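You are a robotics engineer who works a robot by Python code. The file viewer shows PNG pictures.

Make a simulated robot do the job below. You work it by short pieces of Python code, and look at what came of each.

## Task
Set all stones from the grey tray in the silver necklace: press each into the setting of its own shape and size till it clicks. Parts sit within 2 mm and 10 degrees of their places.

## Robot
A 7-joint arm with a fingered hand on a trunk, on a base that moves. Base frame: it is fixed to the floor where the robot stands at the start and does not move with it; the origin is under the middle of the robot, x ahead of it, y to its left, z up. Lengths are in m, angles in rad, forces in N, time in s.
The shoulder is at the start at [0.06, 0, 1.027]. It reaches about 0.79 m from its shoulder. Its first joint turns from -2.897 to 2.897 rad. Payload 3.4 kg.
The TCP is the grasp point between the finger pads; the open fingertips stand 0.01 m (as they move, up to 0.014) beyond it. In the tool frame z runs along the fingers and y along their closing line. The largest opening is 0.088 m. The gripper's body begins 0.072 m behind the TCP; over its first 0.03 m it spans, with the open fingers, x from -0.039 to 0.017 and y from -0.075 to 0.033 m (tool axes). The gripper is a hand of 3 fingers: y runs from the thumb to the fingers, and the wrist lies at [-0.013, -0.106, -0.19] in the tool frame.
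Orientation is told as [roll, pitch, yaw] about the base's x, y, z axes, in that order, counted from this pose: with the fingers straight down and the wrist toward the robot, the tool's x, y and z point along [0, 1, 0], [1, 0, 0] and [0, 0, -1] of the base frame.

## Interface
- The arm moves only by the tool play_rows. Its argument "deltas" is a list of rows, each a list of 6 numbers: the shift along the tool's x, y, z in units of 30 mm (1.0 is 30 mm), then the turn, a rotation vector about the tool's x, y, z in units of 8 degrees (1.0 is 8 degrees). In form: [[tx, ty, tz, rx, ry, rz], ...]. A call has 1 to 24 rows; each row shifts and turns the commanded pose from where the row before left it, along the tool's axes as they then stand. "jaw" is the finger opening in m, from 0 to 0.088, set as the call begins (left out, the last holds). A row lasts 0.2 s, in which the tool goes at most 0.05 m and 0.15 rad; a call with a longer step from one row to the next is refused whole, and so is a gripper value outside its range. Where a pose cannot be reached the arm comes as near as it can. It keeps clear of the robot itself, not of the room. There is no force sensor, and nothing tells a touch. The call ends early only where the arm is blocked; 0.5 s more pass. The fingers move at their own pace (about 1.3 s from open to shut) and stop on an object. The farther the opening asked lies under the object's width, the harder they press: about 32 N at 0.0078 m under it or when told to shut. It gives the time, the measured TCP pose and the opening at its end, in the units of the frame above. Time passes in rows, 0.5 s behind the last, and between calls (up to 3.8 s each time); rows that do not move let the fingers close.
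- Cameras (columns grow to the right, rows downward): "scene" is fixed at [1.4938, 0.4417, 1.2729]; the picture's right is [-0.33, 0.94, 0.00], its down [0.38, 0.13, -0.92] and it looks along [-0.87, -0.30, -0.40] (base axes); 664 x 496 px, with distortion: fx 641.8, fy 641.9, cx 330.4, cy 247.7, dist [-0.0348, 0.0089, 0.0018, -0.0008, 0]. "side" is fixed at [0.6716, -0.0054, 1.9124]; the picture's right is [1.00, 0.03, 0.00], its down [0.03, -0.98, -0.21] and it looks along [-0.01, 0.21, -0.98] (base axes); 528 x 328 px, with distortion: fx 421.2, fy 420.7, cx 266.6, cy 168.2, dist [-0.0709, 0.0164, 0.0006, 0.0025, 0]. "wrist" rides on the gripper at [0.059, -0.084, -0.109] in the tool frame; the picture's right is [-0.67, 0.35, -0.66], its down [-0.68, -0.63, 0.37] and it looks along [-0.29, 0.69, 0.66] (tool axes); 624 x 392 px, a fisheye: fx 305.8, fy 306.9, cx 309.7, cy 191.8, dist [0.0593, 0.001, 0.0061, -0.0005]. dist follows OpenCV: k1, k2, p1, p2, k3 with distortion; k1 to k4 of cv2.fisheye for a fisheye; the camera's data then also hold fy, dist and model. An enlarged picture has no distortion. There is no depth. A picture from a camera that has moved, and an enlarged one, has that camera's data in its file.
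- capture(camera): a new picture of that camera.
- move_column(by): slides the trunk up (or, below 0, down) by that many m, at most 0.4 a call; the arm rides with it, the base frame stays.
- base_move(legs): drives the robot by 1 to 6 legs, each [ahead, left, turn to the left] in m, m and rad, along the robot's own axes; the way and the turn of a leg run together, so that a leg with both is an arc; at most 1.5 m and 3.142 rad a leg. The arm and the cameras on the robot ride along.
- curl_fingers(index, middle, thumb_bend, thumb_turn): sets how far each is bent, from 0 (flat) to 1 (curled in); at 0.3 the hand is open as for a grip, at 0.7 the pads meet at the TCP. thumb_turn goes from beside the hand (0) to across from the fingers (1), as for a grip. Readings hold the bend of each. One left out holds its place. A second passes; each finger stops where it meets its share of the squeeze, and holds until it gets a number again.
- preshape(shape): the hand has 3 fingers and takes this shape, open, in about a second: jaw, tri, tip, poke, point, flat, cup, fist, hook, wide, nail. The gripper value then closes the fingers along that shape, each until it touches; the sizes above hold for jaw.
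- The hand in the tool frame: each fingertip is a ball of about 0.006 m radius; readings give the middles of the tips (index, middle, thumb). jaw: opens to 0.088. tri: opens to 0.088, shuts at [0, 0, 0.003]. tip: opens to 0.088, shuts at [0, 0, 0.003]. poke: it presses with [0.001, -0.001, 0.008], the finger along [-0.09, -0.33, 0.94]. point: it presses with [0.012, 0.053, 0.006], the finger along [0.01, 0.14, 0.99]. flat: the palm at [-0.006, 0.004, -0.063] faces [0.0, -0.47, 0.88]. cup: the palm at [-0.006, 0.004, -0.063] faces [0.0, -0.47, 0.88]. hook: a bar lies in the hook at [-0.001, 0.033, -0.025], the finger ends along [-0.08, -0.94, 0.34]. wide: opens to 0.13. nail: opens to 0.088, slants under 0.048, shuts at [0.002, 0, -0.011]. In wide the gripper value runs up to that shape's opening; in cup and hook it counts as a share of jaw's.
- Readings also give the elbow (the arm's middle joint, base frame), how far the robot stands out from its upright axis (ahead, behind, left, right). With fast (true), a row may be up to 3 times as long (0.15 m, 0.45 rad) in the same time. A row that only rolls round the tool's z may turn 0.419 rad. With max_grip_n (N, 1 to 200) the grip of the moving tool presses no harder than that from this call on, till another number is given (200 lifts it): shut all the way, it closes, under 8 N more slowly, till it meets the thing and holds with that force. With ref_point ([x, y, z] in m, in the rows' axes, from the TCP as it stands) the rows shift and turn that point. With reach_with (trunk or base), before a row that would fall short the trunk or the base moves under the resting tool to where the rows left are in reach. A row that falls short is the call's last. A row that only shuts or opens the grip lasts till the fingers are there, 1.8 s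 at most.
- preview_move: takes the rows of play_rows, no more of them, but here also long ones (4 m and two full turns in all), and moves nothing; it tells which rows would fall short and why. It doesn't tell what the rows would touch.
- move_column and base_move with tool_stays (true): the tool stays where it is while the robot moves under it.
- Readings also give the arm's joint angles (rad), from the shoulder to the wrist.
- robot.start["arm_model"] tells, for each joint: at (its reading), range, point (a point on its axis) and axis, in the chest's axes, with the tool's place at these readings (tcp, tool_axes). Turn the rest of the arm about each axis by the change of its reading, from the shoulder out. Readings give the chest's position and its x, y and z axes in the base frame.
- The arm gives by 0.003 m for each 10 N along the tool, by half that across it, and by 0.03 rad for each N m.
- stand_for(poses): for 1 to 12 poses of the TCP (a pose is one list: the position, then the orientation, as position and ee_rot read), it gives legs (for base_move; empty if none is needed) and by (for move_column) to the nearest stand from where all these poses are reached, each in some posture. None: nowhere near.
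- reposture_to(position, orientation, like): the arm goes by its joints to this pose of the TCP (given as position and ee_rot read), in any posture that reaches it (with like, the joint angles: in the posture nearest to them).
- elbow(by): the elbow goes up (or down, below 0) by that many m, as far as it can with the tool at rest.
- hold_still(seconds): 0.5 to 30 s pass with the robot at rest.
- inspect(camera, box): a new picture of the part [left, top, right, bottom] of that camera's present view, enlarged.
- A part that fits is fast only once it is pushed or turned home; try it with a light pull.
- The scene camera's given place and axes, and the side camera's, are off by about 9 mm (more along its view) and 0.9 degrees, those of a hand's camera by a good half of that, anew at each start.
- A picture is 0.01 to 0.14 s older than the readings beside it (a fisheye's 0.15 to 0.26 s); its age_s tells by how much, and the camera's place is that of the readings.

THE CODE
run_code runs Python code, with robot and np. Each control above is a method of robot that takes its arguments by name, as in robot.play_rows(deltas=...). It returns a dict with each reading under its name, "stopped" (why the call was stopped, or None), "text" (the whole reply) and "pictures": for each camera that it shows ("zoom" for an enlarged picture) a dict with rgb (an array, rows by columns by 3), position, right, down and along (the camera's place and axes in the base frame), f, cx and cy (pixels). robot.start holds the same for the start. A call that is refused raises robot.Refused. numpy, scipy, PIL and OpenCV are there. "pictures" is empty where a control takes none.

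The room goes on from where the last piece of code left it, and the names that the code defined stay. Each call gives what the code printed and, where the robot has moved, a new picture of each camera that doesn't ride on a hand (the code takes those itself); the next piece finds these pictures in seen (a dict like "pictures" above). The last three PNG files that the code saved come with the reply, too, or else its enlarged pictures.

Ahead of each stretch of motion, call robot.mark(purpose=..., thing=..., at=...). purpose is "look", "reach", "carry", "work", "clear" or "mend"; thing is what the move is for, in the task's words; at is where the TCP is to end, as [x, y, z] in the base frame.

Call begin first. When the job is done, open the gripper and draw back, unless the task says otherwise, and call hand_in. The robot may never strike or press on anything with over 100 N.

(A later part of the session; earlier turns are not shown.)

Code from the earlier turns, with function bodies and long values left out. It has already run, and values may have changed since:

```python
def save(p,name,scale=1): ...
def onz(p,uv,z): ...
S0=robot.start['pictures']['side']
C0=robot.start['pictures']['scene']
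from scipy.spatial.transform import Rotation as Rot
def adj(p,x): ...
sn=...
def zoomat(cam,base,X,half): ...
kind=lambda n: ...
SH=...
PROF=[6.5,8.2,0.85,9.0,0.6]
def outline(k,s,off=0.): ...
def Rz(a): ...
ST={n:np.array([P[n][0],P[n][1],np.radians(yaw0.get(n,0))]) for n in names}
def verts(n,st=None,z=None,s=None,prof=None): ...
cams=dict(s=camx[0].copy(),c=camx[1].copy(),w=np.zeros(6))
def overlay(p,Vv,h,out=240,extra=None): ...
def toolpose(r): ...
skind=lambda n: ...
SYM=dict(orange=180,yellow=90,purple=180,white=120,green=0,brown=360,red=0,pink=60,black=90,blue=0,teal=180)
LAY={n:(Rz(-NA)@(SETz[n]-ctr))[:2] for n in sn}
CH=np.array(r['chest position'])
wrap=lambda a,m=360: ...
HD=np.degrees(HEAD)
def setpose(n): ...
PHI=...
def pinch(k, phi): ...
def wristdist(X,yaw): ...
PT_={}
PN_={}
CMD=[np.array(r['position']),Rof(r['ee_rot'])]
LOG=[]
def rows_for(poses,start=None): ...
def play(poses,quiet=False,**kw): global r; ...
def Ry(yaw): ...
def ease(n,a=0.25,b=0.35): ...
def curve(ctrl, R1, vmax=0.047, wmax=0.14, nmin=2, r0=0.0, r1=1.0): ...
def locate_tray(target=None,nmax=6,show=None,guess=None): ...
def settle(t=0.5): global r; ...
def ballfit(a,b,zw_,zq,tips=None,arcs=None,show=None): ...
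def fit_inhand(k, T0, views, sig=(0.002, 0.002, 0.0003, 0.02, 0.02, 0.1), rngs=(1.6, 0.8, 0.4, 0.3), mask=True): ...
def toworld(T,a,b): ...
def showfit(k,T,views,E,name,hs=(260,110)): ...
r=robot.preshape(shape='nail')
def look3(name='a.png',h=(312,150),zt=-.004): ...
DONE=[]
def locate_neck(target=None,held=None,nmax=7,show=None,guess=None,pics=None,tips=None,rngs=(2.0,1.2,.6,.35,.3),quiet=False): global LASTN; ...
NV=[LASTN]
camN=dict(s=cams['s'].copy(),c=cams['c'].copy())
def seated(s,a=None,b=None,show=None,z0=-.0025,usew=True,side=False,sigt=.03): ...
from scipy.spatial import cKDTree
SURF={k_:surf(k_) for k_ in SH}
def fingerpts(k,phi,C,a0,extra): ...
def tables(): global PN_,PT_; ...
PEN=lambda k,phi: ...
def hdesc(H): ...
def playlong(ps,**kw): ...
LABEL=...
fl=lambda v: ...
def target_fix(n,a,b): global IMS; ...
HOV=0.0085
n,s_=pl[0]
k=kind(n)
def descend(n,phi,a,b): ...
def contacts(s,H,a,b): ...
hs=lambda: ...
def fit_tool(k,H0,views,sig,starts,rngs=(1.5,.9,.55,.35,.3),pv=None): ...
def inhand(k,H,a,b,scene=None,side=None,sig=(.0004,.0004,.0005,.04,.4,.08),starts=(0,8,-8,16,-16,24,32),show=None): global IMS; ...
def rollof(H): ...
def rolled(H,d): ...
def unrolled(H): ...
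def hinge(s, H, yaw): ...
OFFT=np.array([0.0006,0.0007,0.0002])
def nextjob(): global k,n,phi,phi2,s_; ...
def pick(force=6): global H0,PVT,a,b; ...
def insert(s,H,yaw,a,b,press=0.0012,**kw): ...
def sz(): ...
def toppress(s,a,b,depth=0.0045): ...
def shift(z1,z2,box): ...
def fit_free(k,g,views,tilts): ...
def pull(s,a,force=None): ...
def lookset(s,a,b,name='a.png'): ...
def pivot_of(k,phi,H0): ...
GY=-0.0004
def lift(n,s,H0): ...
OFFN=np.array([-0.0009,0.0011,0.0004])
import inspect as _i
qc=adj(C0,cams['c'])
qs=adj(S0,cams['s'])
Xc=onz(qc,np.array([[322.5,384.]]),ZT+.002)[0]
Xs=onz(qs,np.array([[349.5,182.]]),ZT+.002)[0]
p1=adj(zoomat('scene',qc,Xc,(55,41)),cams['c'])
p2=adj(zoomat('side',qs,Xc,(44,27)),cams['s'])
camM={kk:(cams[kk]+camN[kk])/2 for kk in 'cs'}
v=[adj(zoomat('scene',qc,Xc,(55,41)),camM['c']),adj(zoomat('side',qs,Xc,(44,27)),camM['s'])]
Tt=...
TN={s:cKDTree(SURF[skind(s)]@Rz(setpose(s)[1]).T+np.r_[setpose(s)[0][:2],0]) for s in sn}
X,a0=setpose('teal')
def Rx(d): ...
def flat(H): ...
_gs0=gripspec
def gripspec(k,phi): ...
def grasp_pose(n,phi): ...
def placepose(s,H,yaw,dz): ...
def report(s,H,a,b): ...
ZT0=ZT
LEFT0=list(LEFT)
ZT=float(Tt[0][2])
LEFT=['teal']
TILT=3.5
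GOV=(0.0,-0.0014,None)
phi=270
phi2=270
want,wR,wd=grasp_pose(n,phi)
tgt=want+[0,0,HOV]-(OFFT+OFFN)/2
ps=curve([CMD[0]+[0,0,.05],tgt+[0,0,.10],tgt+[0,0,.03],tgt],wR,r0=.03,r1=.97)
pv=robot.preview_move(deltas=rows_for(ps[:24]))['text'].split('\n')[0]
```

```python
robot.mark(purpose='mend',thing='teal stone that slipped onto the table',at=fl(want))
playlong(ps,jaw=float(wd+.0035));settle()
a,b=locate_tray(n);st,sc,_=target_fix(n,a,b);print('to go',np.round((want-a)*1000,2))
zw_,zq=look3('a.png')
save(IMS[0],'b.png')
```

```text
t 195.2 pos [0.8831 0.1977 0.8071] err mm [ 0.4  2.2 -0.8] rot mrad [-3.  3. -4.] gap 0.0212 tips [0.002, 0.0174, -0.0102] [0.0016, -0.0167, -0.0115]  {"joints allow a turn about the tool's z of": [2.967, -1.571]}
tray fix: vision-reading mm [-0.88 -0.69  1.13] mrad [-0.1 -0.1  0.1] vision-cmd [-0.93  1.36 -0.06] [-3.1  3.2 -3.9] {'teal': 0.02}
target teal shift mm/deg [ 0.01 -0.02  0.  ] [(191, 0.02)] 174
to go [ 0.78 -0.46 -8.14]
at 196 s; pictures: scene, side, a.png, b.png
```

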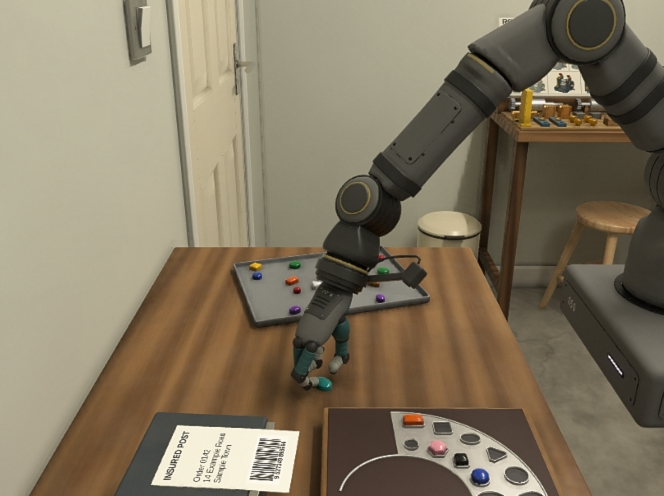

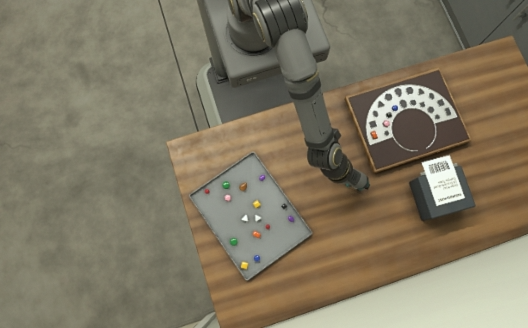

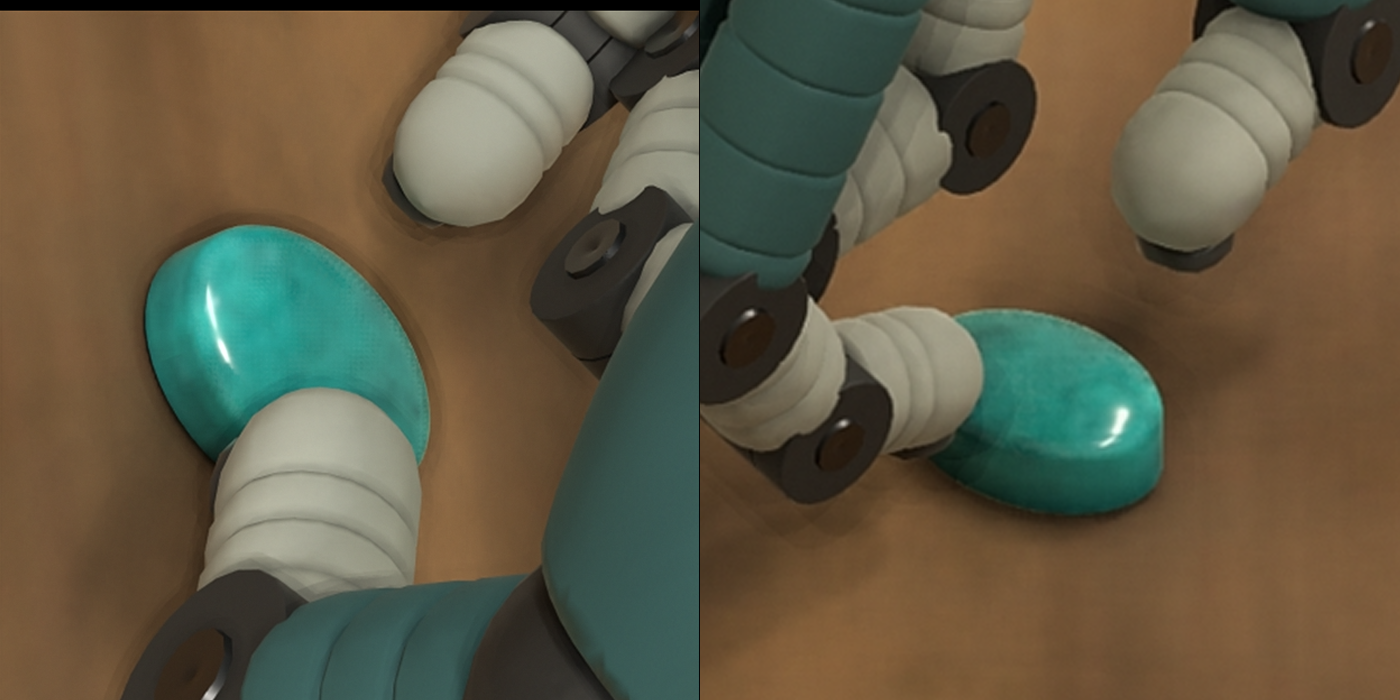

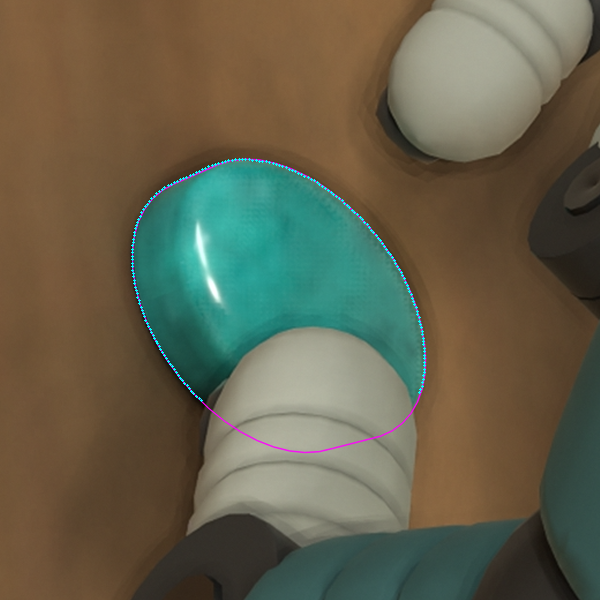

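```python
_c=cams['c'];cams['c']=camM['c']
Bf=ballfit(a,b,zw_,zq,arcs={0:((60,215),(-70,60)),2:((172,300),(100,230))},show='a.png')
cams['c']=_c
print(np.round((Bf-a)@b*1000,2),r['fingertips'],'heights over table',np.round((Bf[:,2]-ZT)*1000,2))
Xs_=np.r_[ST['teal'][:2],ZT];print(np.round((Bf-Xs_)@(b@Rx(-TILT))*1000,2))
print(np.round([l[2]['fingertips'][0]+l[2]['fingertips'][2]+[l[2]['finger_gap']] for l in LOG[-30:]],4)*1000)
```

```text
[[  1.63  16.91 -10.43]
 [  1.86 -16.47 -12.05]] [[0.002, 0.0174, -0.0102], [-0.0084, -0.0028, -0.0404], [0.0016, -0.0167, -0.0115]] heights over table [16.06 19.77]
[[  1.74  16.68 -16.1 ]
 [  1.96 -16.54 -19.75]]
[[  3.4  10.6  -9.5   1.7 -12.9 -12.5   9.4]
 [  4.3   3.2 -13.1   1.9  -7.1 -14.2   4.1]
 [  1.9  14.9  -9.9   2.1 -15.8 -11.1  18.2]
 [  1.9  14.9  -9.9   2.1 -15.8 -11.1  18.2]
 [  2.1  10.1 -11.3   2.3 -13.  -11.5  11.6]
 [  2.1  10.1 -11.3   2.3 -13.8 -12.7  11.1]
 [  1.9  10.   -9.4   2.4 -12.8 -11.5   8. ]
 [  3.   10.2  -9.6   2.4 -12.8 -11.5   8.8]
 [  1.7   9.4 -10.1   1.5 -12.8 -10.6   9. ]
 [  1.7   9.4 -10.1   1.5 -12.8 -10.6   9.1]
 [  3.2   6.1 -10.8   2.2  -7.8 -12.1   4.5]
 [  2.4  16.1 -11.2   2.3 -16.7 -12.4  20.5]
 [  2.4  16.1 -11.2   2.3 -16.7 -12.4  20.5]
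 [  3.5   9.6 -10.9   2.1 -14.5 -11.8  11.1]
 [  2.4   9.5  -9.3   2.9 -12.3 -11.3   9. ]
 [  2.5  10.3 -10.9   2.2 -14.9 -12.4  10.7]
 [  3.2   3.3 -11.2   2.1  -7.2 -12.2   0.2]
 [  2.2  13.6  -9.9   2.  -12.7 -12.4  12.3]
 [  2.2  13.6  -9.9   2.  -12.7 -12.4  12.3]
 [  2.5   8.2 -10.    1.  -10.6 -12.8   8. ]
 [  2.5   8.2 -10.    3.   -9.9 -11.7   6.4]
 [  2.5   8.2 -10.    2.2 -10.4 -11.8   6. ]
 [  3.2   9.5 -11.2   1.1 -11.5 -11.7   7.7]
 [  4.2   3.6 -11.3   1.8  -6.  -12.    0. ]
 [  0.8  19.2  -9.9   1.1 -20.6 -10.9  25.8]
 [  0.8  19.2  -9.9   1.1 -20.6 -10.9  25.9]
 [  1.3  15.2 -11.4   1.  -16.3 -11.7  20.2]
 [  2.2  15.5  -9.8   2.4 -16.7 -11.   18.5]
 [  3.7   4.   -9.7   0.3  -5.7 -12.6   0. ]
 [  2.   17.4 -10.2   1.6 -16.7 -11.5  21.2]]
at 196 s; pictures: a.png
```

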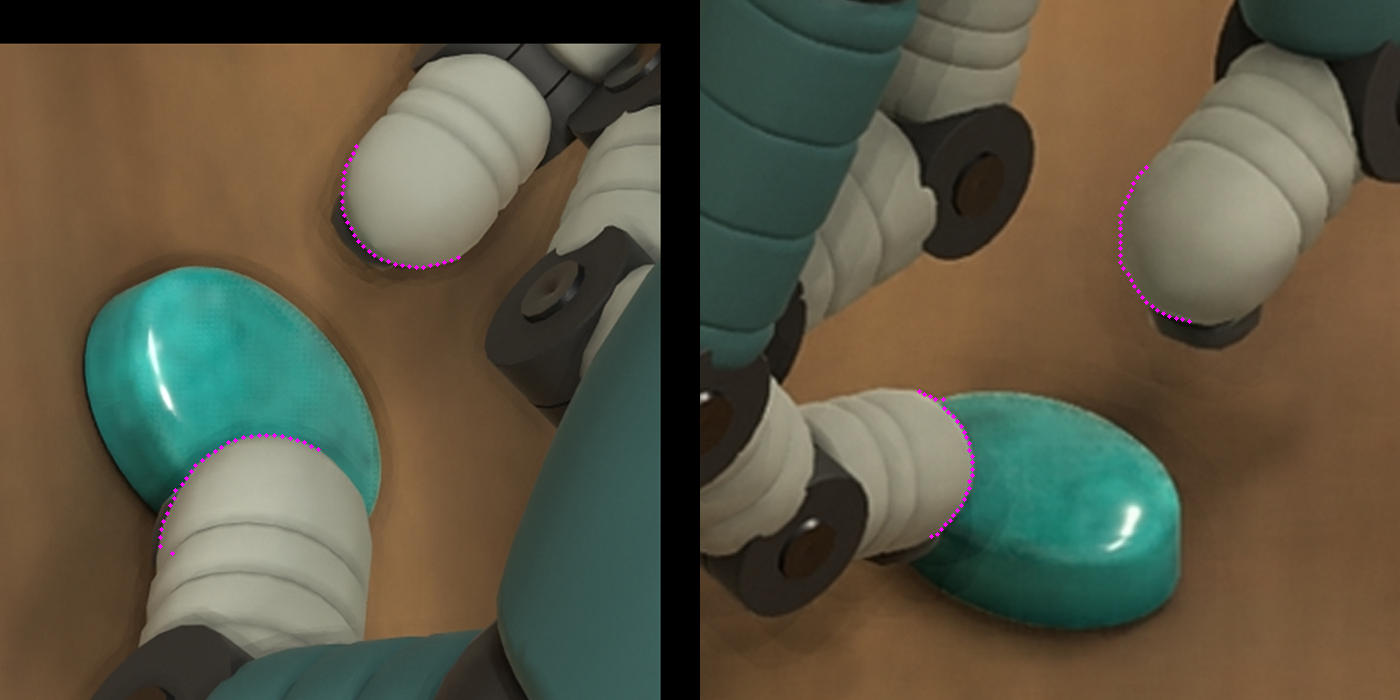

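```python
TILT=2.5;GOV=(0.0,-0.0018,None)
a,b=descend(n,phi,a,b)
want,wR,wd=grasp_pose(n,phi);d=want-a;offv=a-toolpose(r)[0]
play([(CMD[0]+d,CMD[1])]*4,jaw=0.0,max_grip_n=6);settle();print(r['finger_gap'],r['fingertips'])
a,b=toolpose(r);a=a+offv
st,sc,H0=target_fix(n,a,b);print(hdesc(H0));PVT=pivot_of(k,phi,H0);im0=IMS[0]
H0b=inhand(k,H0,a,b,scene=camM['c'],sig=(.001,.001,.001,.1,.4,.08),starts=(0,10),show='b.png')
robot.mark(purpose='carry',thing=LABEL[kind(n)],at=fl(setpose(s_)[0]))
play([(CMD[0]+[0,0,dz],CMD[1]) for dz in(.003,.008,.010)],max_grip_n=12);settle();print(r['finger_gap'],r['fingertips'])
a,b=toolpose(r);a=a+offv
H1=inhand(k,H0,a,b,scene=camM['c'],sig=(.001,.001,.001,.1,.4,.08),starts=(0,10,-10,20),show='a.png')
H1w=inhand(k,H0,a,b,sig=(.001,.0003,.001,.06,.3,.08),starts=(0,10,-10))
```

```text
t 196.9 pos [0.884  0.196  0.7994] err mm [0.5 0.9 0. ] rot mrad [0. 3. 1.] gap 0.0212 tips [0.002, 0.0174, -0.0102] [0.0016, -0.0167, -0.0115]  {"joints allow a turn about the tool's z of": [2.967, -1.571]}
tray fix: vision-reading mm [-1.54  0.3   0.46] mrad [-0.3 -0.   0.1] vision-cmd [-0.55  1.35  0.19] [0.3 4.2 1.8] {'teal': 0.03}
to go [-0.39  0.02 -0.26] in tool [-0.13 -0.35  0.27]
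t 199.1 pos [0.8839 0.196  0.799 ] err mm [ 0.8  0.9 -0.1] rot mrad [1. 4. 2.] gap 0.014 tips [0.002, 0.0116, -0.0111] [0.0016, -0.0148, -0.0125]  {"joints allow a turn about the tool's z of": [2.967, -1.571]}
0.014 [[0.002, 0.0116, -0.0111], [-0.0079, -0.0034, -0.0451], [0.0016, -0.0148, -0.0125]]
target teal shift mm/deg [-0.94  0.88 -0.86] [(150, 0.02)] 130
pivot mm [ 0.68 -1.47 -6.15] base z -1.65 roll 0.2 pitch -2.5 yaw 88.9
in hand: pivot mm [ 0.66 -1.33 -6.  ] base z -1.50 roll 0.1 pitch -2.0 yaw 89.4 pivot shift [-0.02  0.14  0.15] [(149, 0.02), (76, 0.04)] 193
t 200.6 pos [0.8832 0.1963 0.809 ] err mm [ 0.1  1.2 -0.1] rot mrad [-0.  2.  1.] gap 0.0127 tips [0.0025, 0.0118, -0.0095] [0.0025, -0.0149, -0.0111]  {"joints allow a turn about the tool's z of": [2.967, -1.571]}
0.0127 [[0.0025, 0.0118, -0.0095], [-0.0067, -0.0023, -0.048], [0.0025, -0.0149, -0.0111]]
in hand: pivot mm [ 0.47 -1.12 -4.95] base z -0.46 roll 1.7 pitch -0.2 yaw 90.0 pivot shift [-0.2   0.36  1.19] [(138, 0.02), (80, 0.03)] 182
in hand: pivot mm [ 0.65 -1.5  -5.39] base z -0.90 roll 2.3 pitch 0.3 yaw 88.9 pivot shift [-0.02 -0.03  0.74] [(138, 0.02)] 120
at 201 s; pictures: scene, side, b.png, a.png
```

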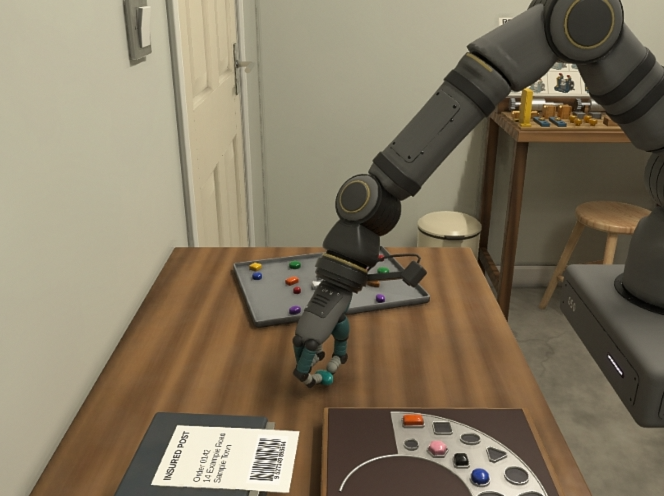

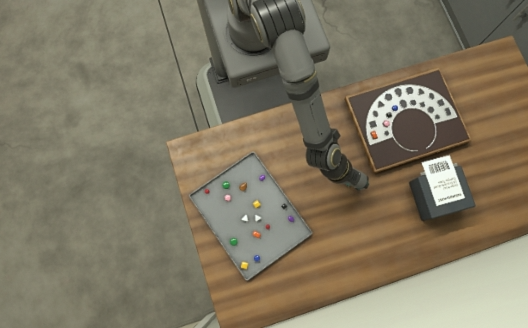

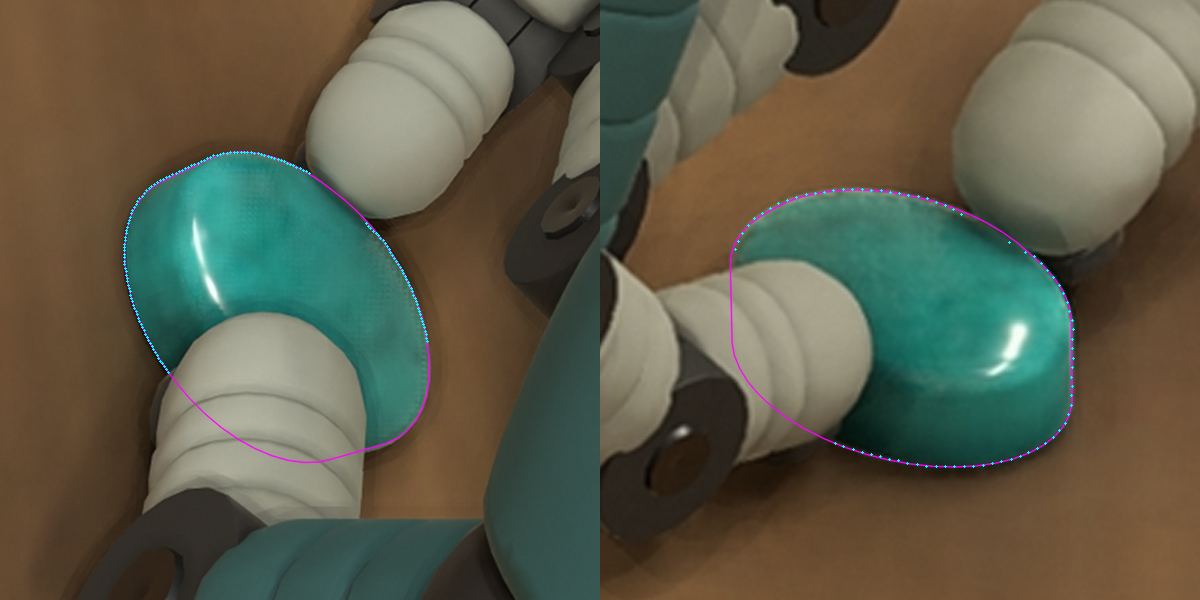

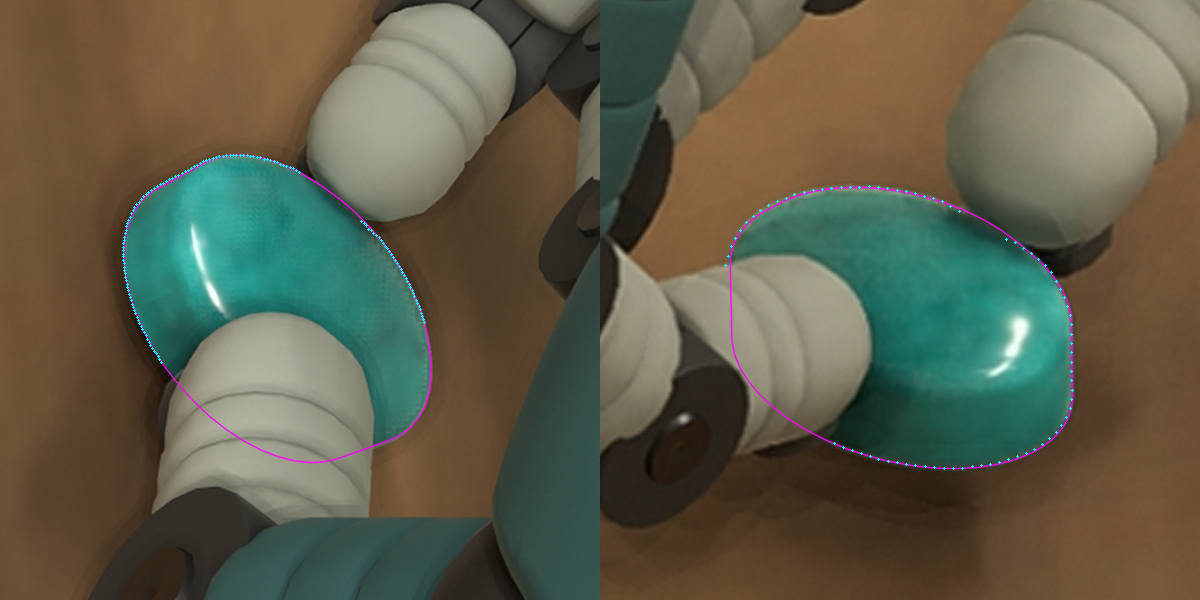

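```python
r=robot.hold_still(seconds=2.5);print(r['time_s'],r['finger_gap'],r['fingertips'])
a,b=toolpose(r);a=a+offv
H1b=inhand(k,H1,a,b,scene=camM['c'],sig=(.001,.001,.001,.1,.4,.08),starts=(0,10,-10,20),show='a.png')
H1w2=inhand(k,H0,a,b,sig=(.001,.0003,.001,.06,.3,.08),starts=(0,10,-10))
```

```text
203.6 0.0127 [[0.0025, 0.0118, -0.0095], [-0.0067, -0.0023, -0.048], [0.0025, -0.0149, -0.0111]]
in hand: pivot mm [ 0.45 -1.06 -4.9 ] base z -0.40 roll 1.8 pitch -0.0 yaw 90.3 pivot shift [-0.01  0.07  0.05] [(138, 0.02), (80, 0.03)] 184
in hand: pivot mm [ 0.64 -1.5  -5.39] base z -0.89 roll 2.3 pitch 0.2 yaw 88.9 pivot shift [-0.03 -0.03  0.75] [(138, 0.02)] 120
at 204 s; pictures: scene, side, a.png
```

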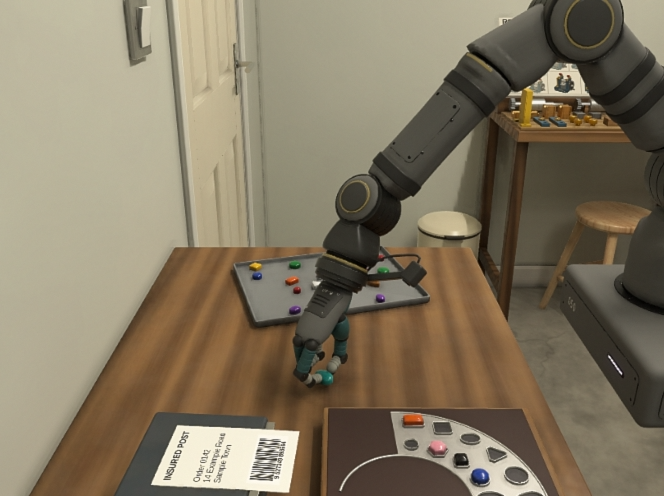

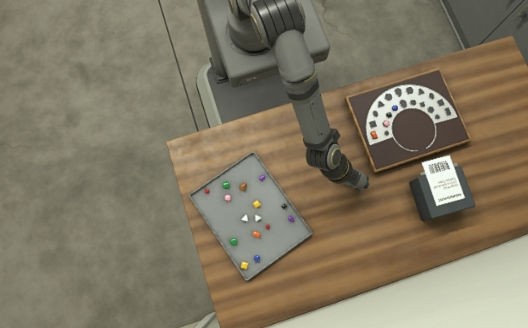

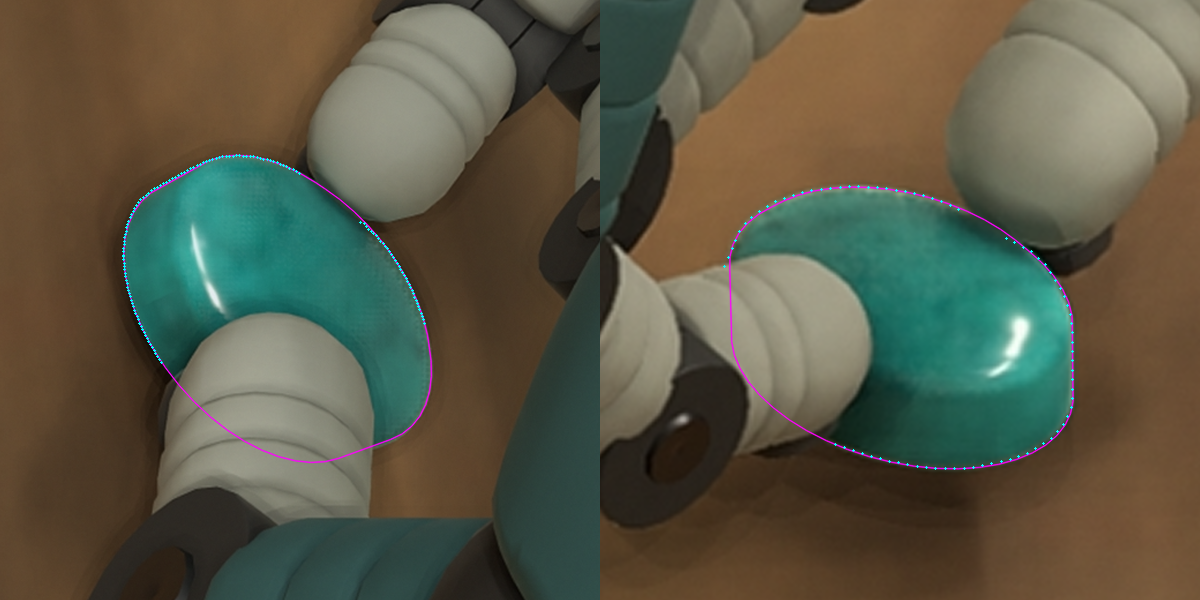

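```python
ZTAB=ZT;ZT=ZT0;LEFT=LEFT0
H1=(0.5*(H1b[0]+H1w2[0]),H1b[1])
yaw=np.degrees(setpose(s_)[1])+phi2;want,wR=placepose(s_,H1,yaw,0.005);tgt=want-OFFN
ps=curve([CMD[0]+[0,0,.09],tgt+[0,0,.045],tgt+[0,0,.02],tgt],wR,vmax=.04,r0=.03,r1=.95)
pv=robot.preview_move(deltas=rows_for(ps[:24]))['text'].split('\n')[0];print(len(ps),'rows;',pv)
print(np.round([p for p,_ in ps],3))
assert 'every row is in reach' in pv
assert all(p[2]>0.845 for p,_ in ps[3:-3])
robot.mark(purpose='carry',thing=LABEL[k],at=fl(want-[0,0,.007]))
playlong(ps);settle()
a,b=locate_neck(held=(k,H1));NV.append(LASTN);print('gap',r['finger_gap'],'joints',r['joint angles'])
H2=inhand(k,H1,a,b,scene=camN['c'],sig=(.001,.0003,.001,.06,.3,.08),starts=(0,8,-8,16),show='a.png')
report(s_,H2,a,b)
```

```text
11 rows; every row is in reach
[[0.884 0.196 0.818]
 [0.89  0.205 0.837]
 [0.907 0.231 0.856]
 [0.928 0.261 0.866]
 [0.949 0.293 0.871]
 [0.97  0.325 0.871]
 [0.992 0.357 0.869]
 [1.011 0.386 0.862]
 [1.025 0.406 0.852]
 [1.03  0.413 0.839]
 [1.03  0.414 0.833]]
t 207.1 pos [1.0308 0.415  0.8334] err mm [0.6 1.2 0.2] rot mrad [ 1.  1. -2.] gap 0.0126 tips [0.0025, 0.0118, -0.0095] [0.0025, -0.0149, -0.0111]  {"joints allow a turn about the tool's z of": [1.396, -2.443]}
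neck fix: vision-reading mm [-1.09 -0.63  0.26] mrad [-0.6 -2.1  2. ] vision-cmd [-0.76  0.98  0.83] [ 2.1 -0.7  0.2] {'teal': (41, 0.03), 'drop': (172, 0.03), 'greenR': (158, 0.04), 'greenL': (169, 0.03), 'blueL': (34, 0.07), 'triR': (148, 0.05), 'triL': (137, 0.04)}
gap 0.0126 joints [-0.351, 0.569, 0.311, 1.841, 0.717, 0.51, -1.569]
in hand: pivot mm [ 0.66 -1.29 -5.22] base z -0.72 roll 2.7 pitch 0.7 yaw 90.7 pivot shift [ 0.15  0.01 -0.08] [(137, 0.02)] 122
stone vs teal (tool x,y; height) mm [-0.01  0.08  5.52] yaw 0.4
at 208 s; pictures: scene, side, a.png
```

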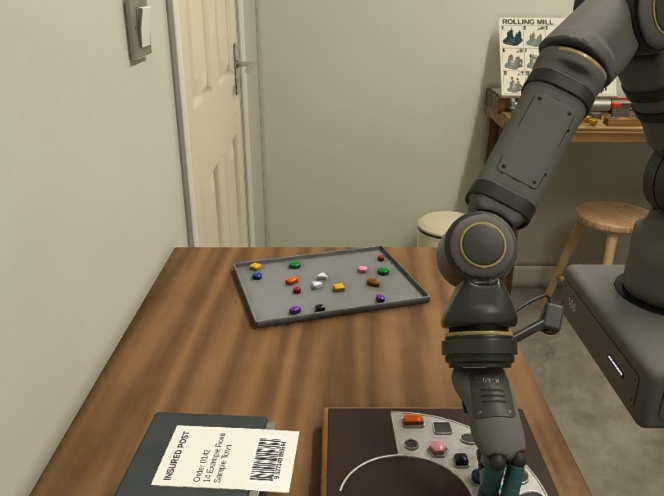

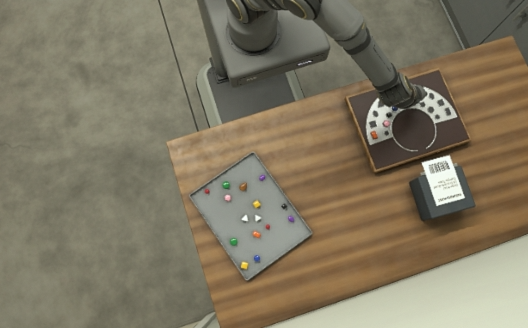

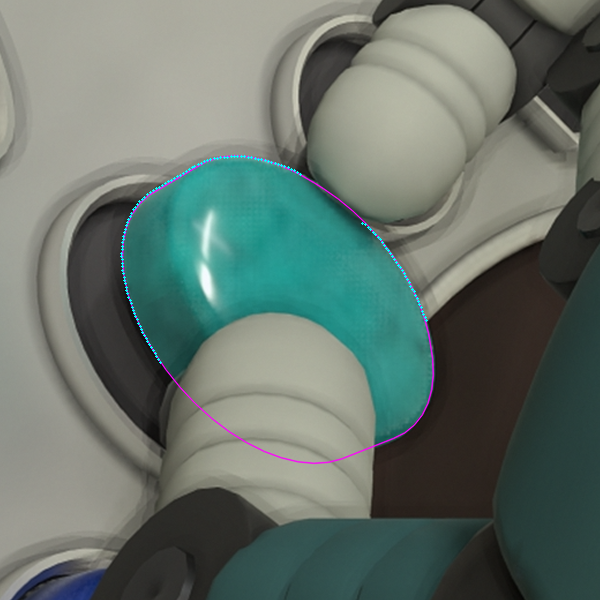

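```python
a,b=insert(s_,H2,yaw,a,b,press=0.0045)
x=seated(s_,a,b,show='a.png',z0=-.002)
```

```text
t 209.7 pos [1.0314 0.4161 0.8252] err mm [1.3 2.3 4.1] rot mrad [ 3. -0.  3.] gap 0.0127 tips [0.0022, 0.011, -0.0111] [0.0009, -0.0138, -0.0114]  {"joints allow a turn about the tool's z of": [0.698, -2.443]}
neck fix: vision-reading mm [-2.23 -0.97  0.23] mrad [-0.7 -1.6  2.3] vision-cmd [-0.83  1.35  4.32] [-0.3 -0.4  4.6] {'teal': (18, 0.01), 'drop': (167, 0.04), 'greenR': (152, 0.03), 'greenL': (147, 0.03), 'triR': (148, 0.05), 'triL': (136, 0.06), 'ovalR': (65, 0.03)}
TCP over rim -3.91 err in tool [0.38 0.1  1.01] 0.0127
seated teal mm [ 0.02  0.03 -2.23] rot deg [-0.1  0.1 -0.1] [(62, 0.02)]
at 210 s; pictures: scene, side, a.png
```

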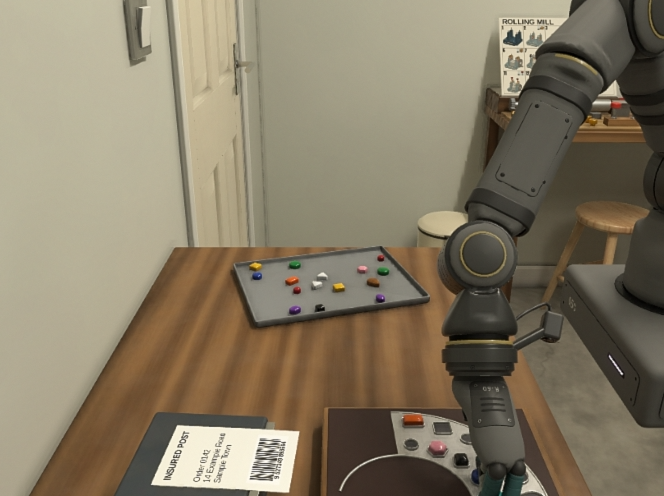

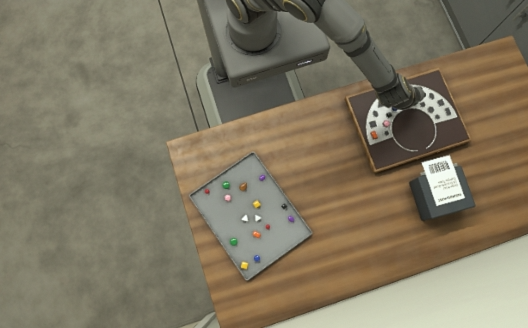

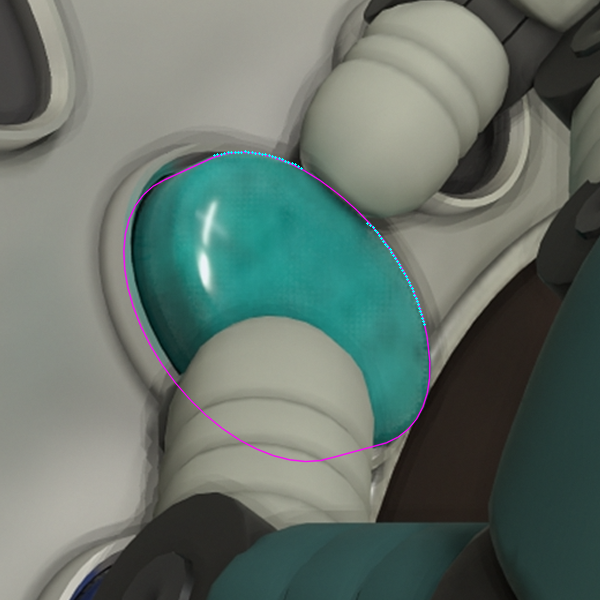

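```python
a,b=pull(s_,a)
ims=lookset(s_,a,b)
x=seated(s_,a,b,z0=-.002)
```

```text
t 211.5 pos [1.0306 0.4139 0.8316] err mm [ 0.5  0.1 -0. ] rot mrad [ 3. -1.  4.] gap 0.0005 tips [0.0026, 0.0038, -0.0116] [0.0021, -0.0072, -0.0129]  {"joints allow a turn about the tool's z of": [1.396, -2.443]}
neck fix: vision-reading mm [-1.57 -0.2   0.98] mrad [-1.  -0.4  1. ] vision-cmd [-1.06  0.02  0.84] [ 2.3 -1.4  5.3] {'teal': (21, 0.03), 'drop': (172, 0.03), 'greenR': (157, 0.04), 'greenL': (156, 0.03), 'blueL': (38, 0.06), 'triR': (149, 0.04), 'triL': (137, 0.06)}
TCP over rim 3.14 gap 0.0001 [[0.0039, 0.0033, -0.0094], [-0.0068, -0.0028, -0.0414], [0.002, -0.0065, -0.0116]]
seated teal mm [ 0.01  0.01 -2.22] rot deg [-0.2  0.  -0. ] [(27, 0.02)]
at 212 s; pictures: scene, side, a.png
```

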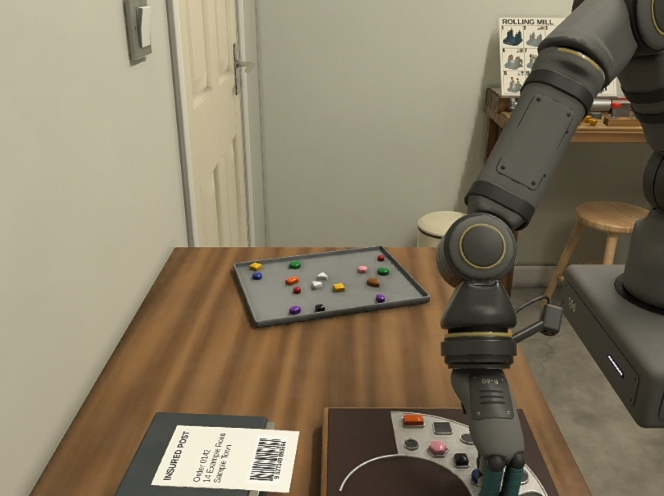

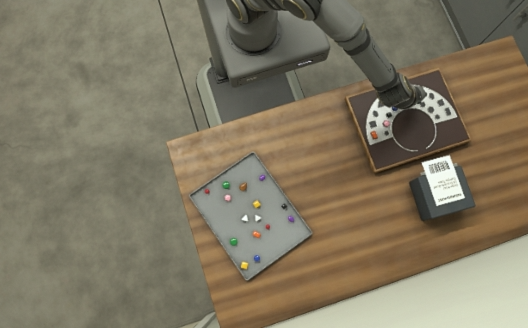

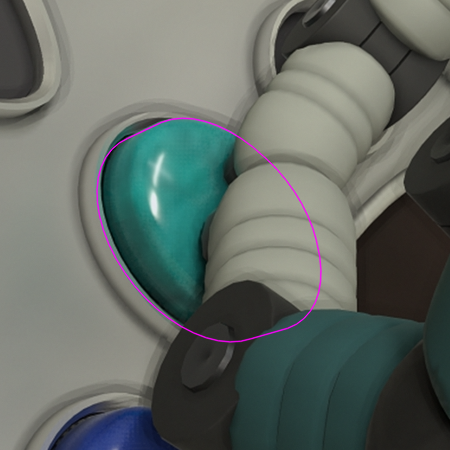

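```python
DONE.append('teal');TILT=0.0;GOV=None
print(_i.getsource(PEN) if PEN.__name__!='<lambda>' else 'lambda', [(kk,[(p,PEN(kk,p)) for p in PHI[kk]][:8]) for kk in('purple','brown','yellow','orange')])
tables()
for nn_ in('purple1','purple2','brown'):
    for ph in PHI[kind(nn_)]:
        if (nn_,ph) in PT_:
            y1,d1,c1,cl=PT_[nn_,ph];print(nn_,ph,round(y1,1),round(d1,3),round(c1,2),{o:round(c,1) for o,c in cl.items() if o in LEFT})
for ss_ in('ovalL','ovalR','drop'):
    for ph in PHI[skind(ss_)]:
        if (ss_,ph) in PN_:
            y1,d1,c1,cl=PN_[ss_,ph];print(ss_,ph,round(y1,1),round(d1,3),{o:round(c,1) for o,c in cl.items()})
    print(ss_,[round(wrap(np.degrees(setpose(ss_)[1])+p-HD),1) for p in(90,270)],[round(wristdist(setpose(ss_)[0],np.degrees(setpose(ss_)[1])+p),3) for p in(90,270)])
for nn_ in('purple1','purple2'):
    print(nn_,[round(wrap(np.degrees(ST[nn_][2])+p-HD),1) for p in(90,270)],[round(wristdist(np.r_[ST[nn_][:2],.803],np.degrees(ST[nn_][2])+p),3) for p in(90,270)])
print(CH,r['text'][-900:])
```

```text
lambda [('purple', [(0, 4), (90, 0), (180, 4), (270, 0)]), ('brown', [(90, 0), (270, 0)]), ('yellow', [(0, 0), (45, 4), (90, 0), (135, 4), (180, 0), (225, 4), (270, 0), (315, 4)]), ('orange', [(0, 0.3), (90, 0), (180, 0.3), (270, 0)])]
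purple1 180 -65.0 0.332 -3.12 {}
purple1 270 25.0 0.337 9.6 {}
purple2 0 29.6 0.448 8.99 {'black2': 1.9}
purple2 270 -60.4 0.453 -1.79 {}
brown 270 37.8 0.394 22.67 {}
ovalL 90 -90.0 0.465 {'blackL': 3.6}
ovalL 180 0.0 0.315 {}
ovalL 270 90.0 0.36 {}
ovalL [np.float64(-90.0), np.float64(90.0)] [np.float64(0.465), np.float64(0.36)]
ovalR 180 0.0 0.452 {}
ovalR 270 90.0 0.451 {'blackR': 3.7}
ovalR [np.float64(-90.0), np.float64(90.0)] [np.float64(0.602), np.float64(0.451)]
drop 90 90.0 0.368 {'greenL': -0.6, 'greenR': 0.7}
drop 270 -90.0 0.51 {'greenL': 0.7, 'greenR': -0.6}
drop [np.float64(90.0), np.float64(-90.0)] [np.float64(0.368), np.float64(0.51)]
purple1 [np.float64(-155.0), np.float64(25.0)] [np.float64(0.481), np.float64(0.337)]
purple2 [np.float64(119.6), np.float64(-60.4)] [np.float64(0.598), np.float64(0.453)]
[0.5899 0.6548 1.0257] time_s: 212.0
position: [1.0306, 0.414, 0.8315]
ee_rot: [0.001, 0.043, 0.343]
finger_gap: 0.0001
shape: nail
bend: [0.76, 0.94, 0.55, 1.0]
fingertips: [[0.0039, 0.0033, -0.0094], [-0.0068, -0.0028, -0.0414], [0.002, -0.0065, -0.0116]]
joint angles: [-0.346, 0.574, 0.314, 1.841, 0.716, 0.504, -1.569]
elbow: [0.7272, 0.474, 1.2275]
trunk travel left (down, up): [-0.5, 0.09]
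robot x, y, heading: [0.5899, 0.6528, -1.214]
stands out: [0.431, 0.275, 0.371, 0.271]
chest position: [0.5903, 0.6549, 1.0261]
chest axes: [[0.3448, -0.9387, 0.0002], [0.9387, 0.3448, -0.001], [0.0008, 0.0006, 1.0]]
at 212 s; pictures: none, as the robot has not moved
```

```python
PEN0=PEN;PEN=lambda k,p:(100 if k=='purple' and p%180==0 else PEN0(k,p))
y1,d1,c1,cl=PT_['purple2',270];PT_['purple2',270]=(y1,d1,1.0,cl)
o=outline('brown',SH['brown']);print(o[o[:,1].argmax()],o[:,0].min(),o[:,0].max(),o[o[:,0].argmax()],o[o[:,0].argmin()])
j=np.argsort(o[:,0]);print(np.round(o[o[:,1]>0][np.argsort(o[o[:,1]>0][:,0])]*1000,2).tolist())
nextjob()
```

```text
[-0.0032  0.0088] -0.012273962463323284 0.012273962463323284 [0.0123 0.    ] [-0.0123  0.    ]
[[-12.27, 0.0], [-12.17, 1.47], [-11.86, 2.9], [-11.34, 4.24], [-10.63, 5.46], [-9.74, 6.51], [-8.68, 7.38], [-7.47, 8.05], [-6.14, 8.51], [-4.7, 8.75], [-3.18, 8.79], [-1.6, 8.64], [0.0, 8.32], [1.6, 7.86], [3.18, 7.28], [4.7, 6.61], [6.14, 5.89], [7.47, 5.13], [8.68, 4.36], [9.74, 3.59], [10.63, 2.83], [11.34, 2.1], [11.86, 1.39], [12.17, 0.69]]
brown drop [  6.29 270.   270.    37.76 -89.97   0.39   0.51  22.67  99.  ]
at 212 s; pictures: none, as the robot has not moved
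```

```python
GOV=(-0.0002,-0.0018,None)
ok=pick();print(ok)
if ok:
    LEFT.remove(n)
    a,b=lift(n,s_,H0)
    H1=inhand(k,H0,a,b,scene=cams['c'],sig=(.001,.001,.001,.1,.4,.08),starts=(0,10,-10,20),show='a.png')
    H1w=inhand(k,H1,a,b,sig=(.001,.0003,.001,.06,.3,.08),starts=(0,))
```

```text
16 rows; every row is in reach
t 216.4 pos [0.6004 0.1727 0.8112] err mm [-0.1  1.1 -0.1] rot mrad [3. 1. 4.] gap 0.0194 tips [0.0021, 0.0156, -0.0097] [0.001, -0.017, -0.0106]  {"joints allow a turn about the tool's z of": [0.873, -2.443]}
tray fix: vision-reading mm [-0.29  0.02  1.17] mrad [ 2.  -0.4  0.2] vision-cmd [-0.3   1.17  1.18] [ 4.2 -0.6  4.1] {'purple1': 0.03, 'black2': 0.08, 'purple2': 0.03, 'brown': 0.05}
target brown shift mm/deg [0.06 0.05 0.08] [(192, 0.03)] 160
to go [ 0.9  -0.47 -9.48]
t 217.9 pos [0.6015 0.1723 0.8021] err mm [0.  1.2 0.3] rot mrad [ 9. -1. -1.] gap 0.0194 tips [0.0021, 0.0156, -0.0097] [0.001, -0.017, -0.0106]  {"joints allow a turn about the tool's z of": [0.698, -2.443]}
tray fix: vision-reading mm [-0.52  0.23  0.16] mrad [-0.3  0.6 -0.9] vision-cmd [-0.6   1.3   0.55] [ 7.8 -1.3 -2.4] {'purple1': 0.02, 'black2': 0.08, 'purple2': 0.03, 'brown': 0.03}
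to go [ 0.3  -0.13  0.63] in tool [ 0.05  0.32 -0.63]
target brown shift mm/deg [ 0.02  0.01 -0.08] [(197, 0.03)] 158
t 219.7 pos [0.6015 0.173  0.804 ] err mm [-0.3  2.   1.6] rot mrad [10. -3. -1.] gap 0.0132 tips [0.0023, 0.0119, -0.0098] [0.0022, -0.0142, -0.0122]  {"joints allow a turn about the tool's z of": [0.698, -2.443]}
0.0132 [[0.0023, 0.0119, -0.0098], [-0.0072, -0.0026, -0.048], [0.0022, -0.0142, -0.0122]]
tray fix: vision-reading mm [ 0.76 -0.51 -0.66] mrad [-0.4 -0.5 -1.3] vision-cmd [0.47 1.38 0.9 ] [ 4.9  0.6 -3.8] {'purple1': 0.02, 'black2': 0.09, 'purple2': 0.02}
TCP height -1.45
target brown shift mm/deg [0.41 0.08 0.6 ] [(142, 0.04)] 111
pivot mm [ 2.31 -0.98 -5.95] base z -1.45 roll 0.0 pitch -0.1 yaw 91.0
True
t 221.3 pos [0.6019 0.1723 0.8184] err mm [0.1 1.3 1. ] rot mrad [ 6.  3. -2.] gap 0.0117 tips [0.002, 0.0107, -0.0097] [0.002, -0.0149, -0.0113]  {"joints allow a turn about the tool's z of": [0.873, -2.443]}
0.0116 [[0.002, 0.0107, -0.0097], [-0.0062, -0.0017, -0.0489], [0.002, -0.0149, -0.0113]]
tray fix: vision-reading mm [-0.08 -0.74 -0.42] mrad [-0.5 -0.5 -0.6] vision-cmd [-0.07  0.66  0.44] [ 4.8  0.6 -3.1] {'purple1': 0.02, 'black2': 0.07, 'purple2': 0.02}
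in hand: pivot mm [ 2.52 -1.83 -5.67] base z -1.17 roll 2.2 pitch -2.2 yaw 90.9 pivot shift [ 0.22 -0.86  0.15] [(140, 0.03), (49, 0.09)] 147
in hand: pivot mm [ 2.47 -1.82 -5.59] base z -1.10 roll 1.9 pitch -3.1 yaw 90.6 pivot shift [-0.06 -0.    0.08] [(139, 0.01)] 130
at 222 s; pictures: scene, side, b.png, a.png
```

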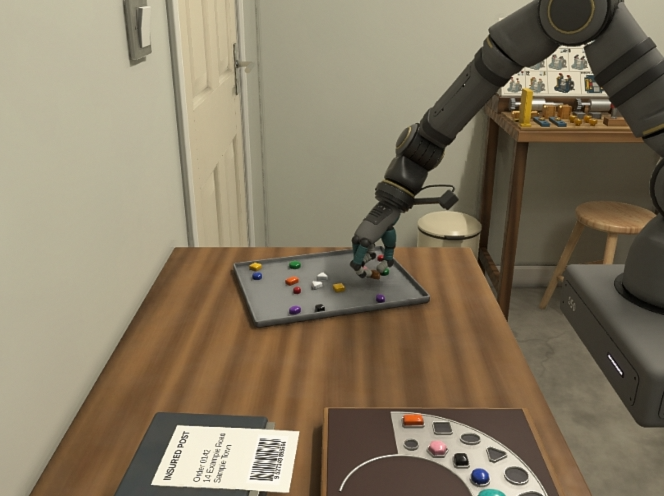

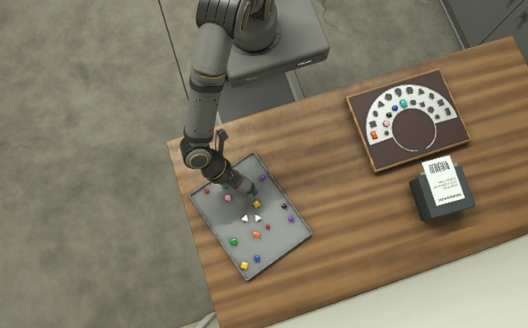

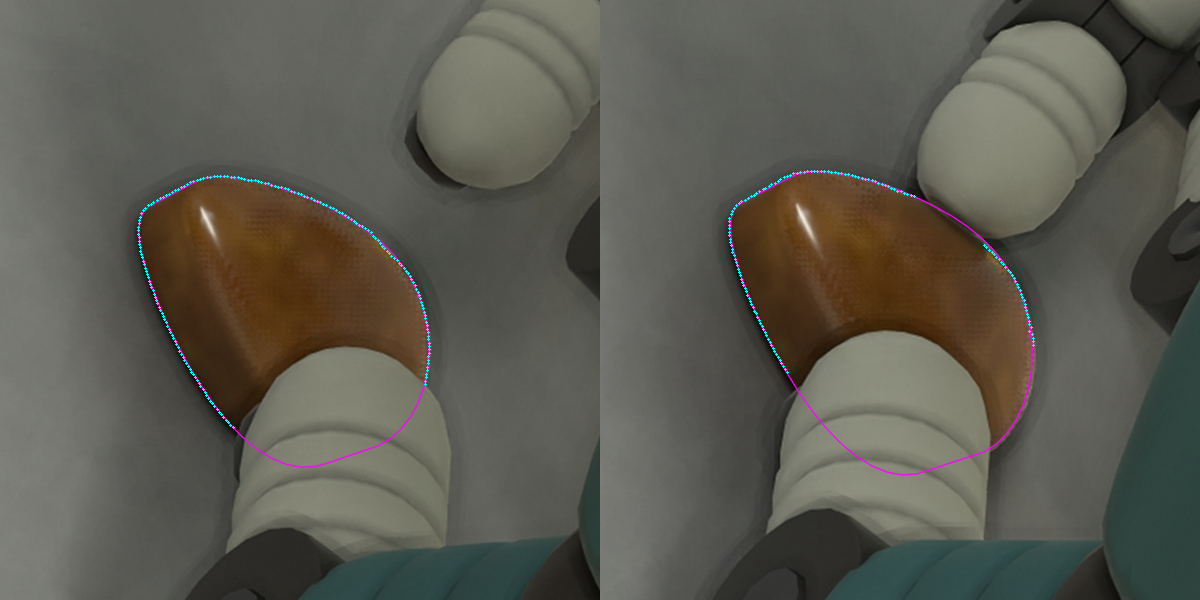

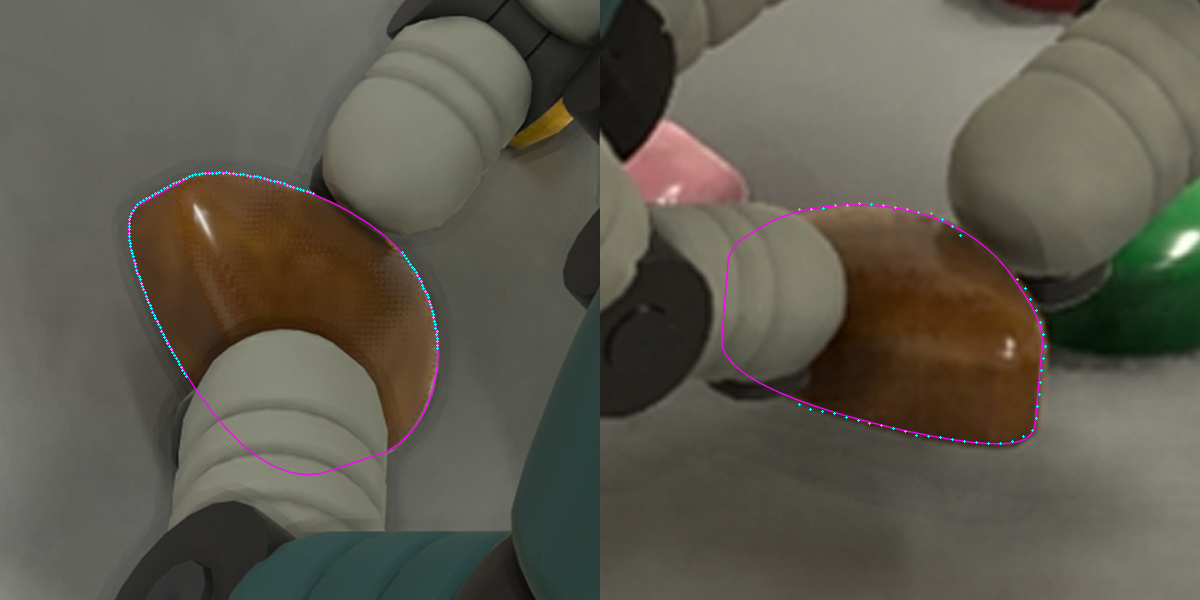

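```python
def carry(n,s,phi2,H,dz=0.005,straight=False,vmax=.042,wmax=.12):
    k=kind(n);yaw=np.degrees(setpose(s)[1])+phi2;want,wR=placepose(s,H,yaw,dz);tgt=want-OFFN
    c=[CMD[0]+[0,0,.03],CMD[0]+[0,0,.085]] if straight else [CMD[0]+[0,0,.06]]
    ps=curve(c+[tgt+[0,0,.05],tgt+[0,0,.025],tgt],wR,vmax=vmax,wmax=wmax,r0=.03,r1=.95)
    if straight: ps=[(CMD[0]+[0,0,.003],CMD[1])]+ps
    pv=robot.preview_move(deltas=rows_for(ps[:24]))['text'].split('\n')[0];print(len(ps),'rows;',pv)
    assert 'every row is in reach' in pv
    robot.mark(purpose='carry',thing=LABEL[k],at=fl(want-[0,0,dz+.002]))
    playlong(ps,**(dict(max_grip_n=12) if straight else {}));settle()
    a,b=locate_neck(held=(k,H));NV.append(LASTN);print('gap',r['finger_gap'],'joints',r['joint angles'])
    return a,b,yaw
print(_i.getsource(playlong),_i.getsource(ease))
H1=H1w
a,b,yaw=carry(n,s_,phi2,H1,dz=0.005,wmax=.135)
H2=inhand(k,H1,a,b,scene=camN['c'],sig=(.001,.0003,.001,.06,.3,.08),starts=(0,8,-8,16),show='a.png')
report(s_,H2,a,b)
```

```text
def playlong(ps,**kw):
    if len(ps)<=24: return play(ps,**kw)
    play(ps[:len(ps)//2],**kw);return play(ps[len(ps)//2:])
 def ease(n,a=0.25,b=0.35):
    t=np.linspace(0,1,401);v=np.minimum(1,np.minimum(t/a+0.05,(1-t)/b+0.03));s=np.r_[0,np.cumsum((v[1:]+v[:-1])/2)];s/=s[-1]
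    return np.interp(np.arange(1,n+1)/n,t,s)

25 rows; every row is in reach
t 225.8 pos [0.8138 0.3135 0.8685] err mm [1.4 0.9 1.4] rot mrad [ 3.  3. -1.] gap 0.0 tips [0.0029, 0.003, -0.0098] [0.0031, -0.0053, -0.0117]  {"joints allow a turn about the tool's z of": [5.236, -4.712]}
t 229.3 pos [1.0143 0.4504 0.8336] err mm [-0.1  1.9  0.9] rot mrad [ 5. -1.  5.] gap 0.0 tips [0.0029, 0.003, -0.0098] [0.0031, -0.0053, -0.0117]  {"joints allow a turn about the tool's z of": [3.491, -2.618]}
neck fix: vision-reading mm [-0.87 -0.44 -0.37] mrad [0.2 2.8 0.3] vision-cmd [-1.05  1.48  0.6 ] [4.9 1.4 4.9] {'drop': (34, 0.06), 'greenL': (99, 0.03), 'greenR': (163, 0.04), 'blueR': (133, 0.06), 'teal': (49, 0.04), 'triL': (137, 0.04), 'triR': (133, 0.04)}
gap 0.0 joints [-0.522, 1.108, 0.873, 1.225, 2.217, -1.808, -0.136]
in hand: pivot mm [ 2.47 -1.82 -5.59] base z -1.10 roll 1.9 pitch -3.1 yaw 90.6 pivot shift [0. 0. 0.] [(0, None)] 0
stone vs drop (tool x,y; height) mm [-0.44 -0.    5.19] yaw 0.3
at 230 s; pictures: scene, side, a.png
```

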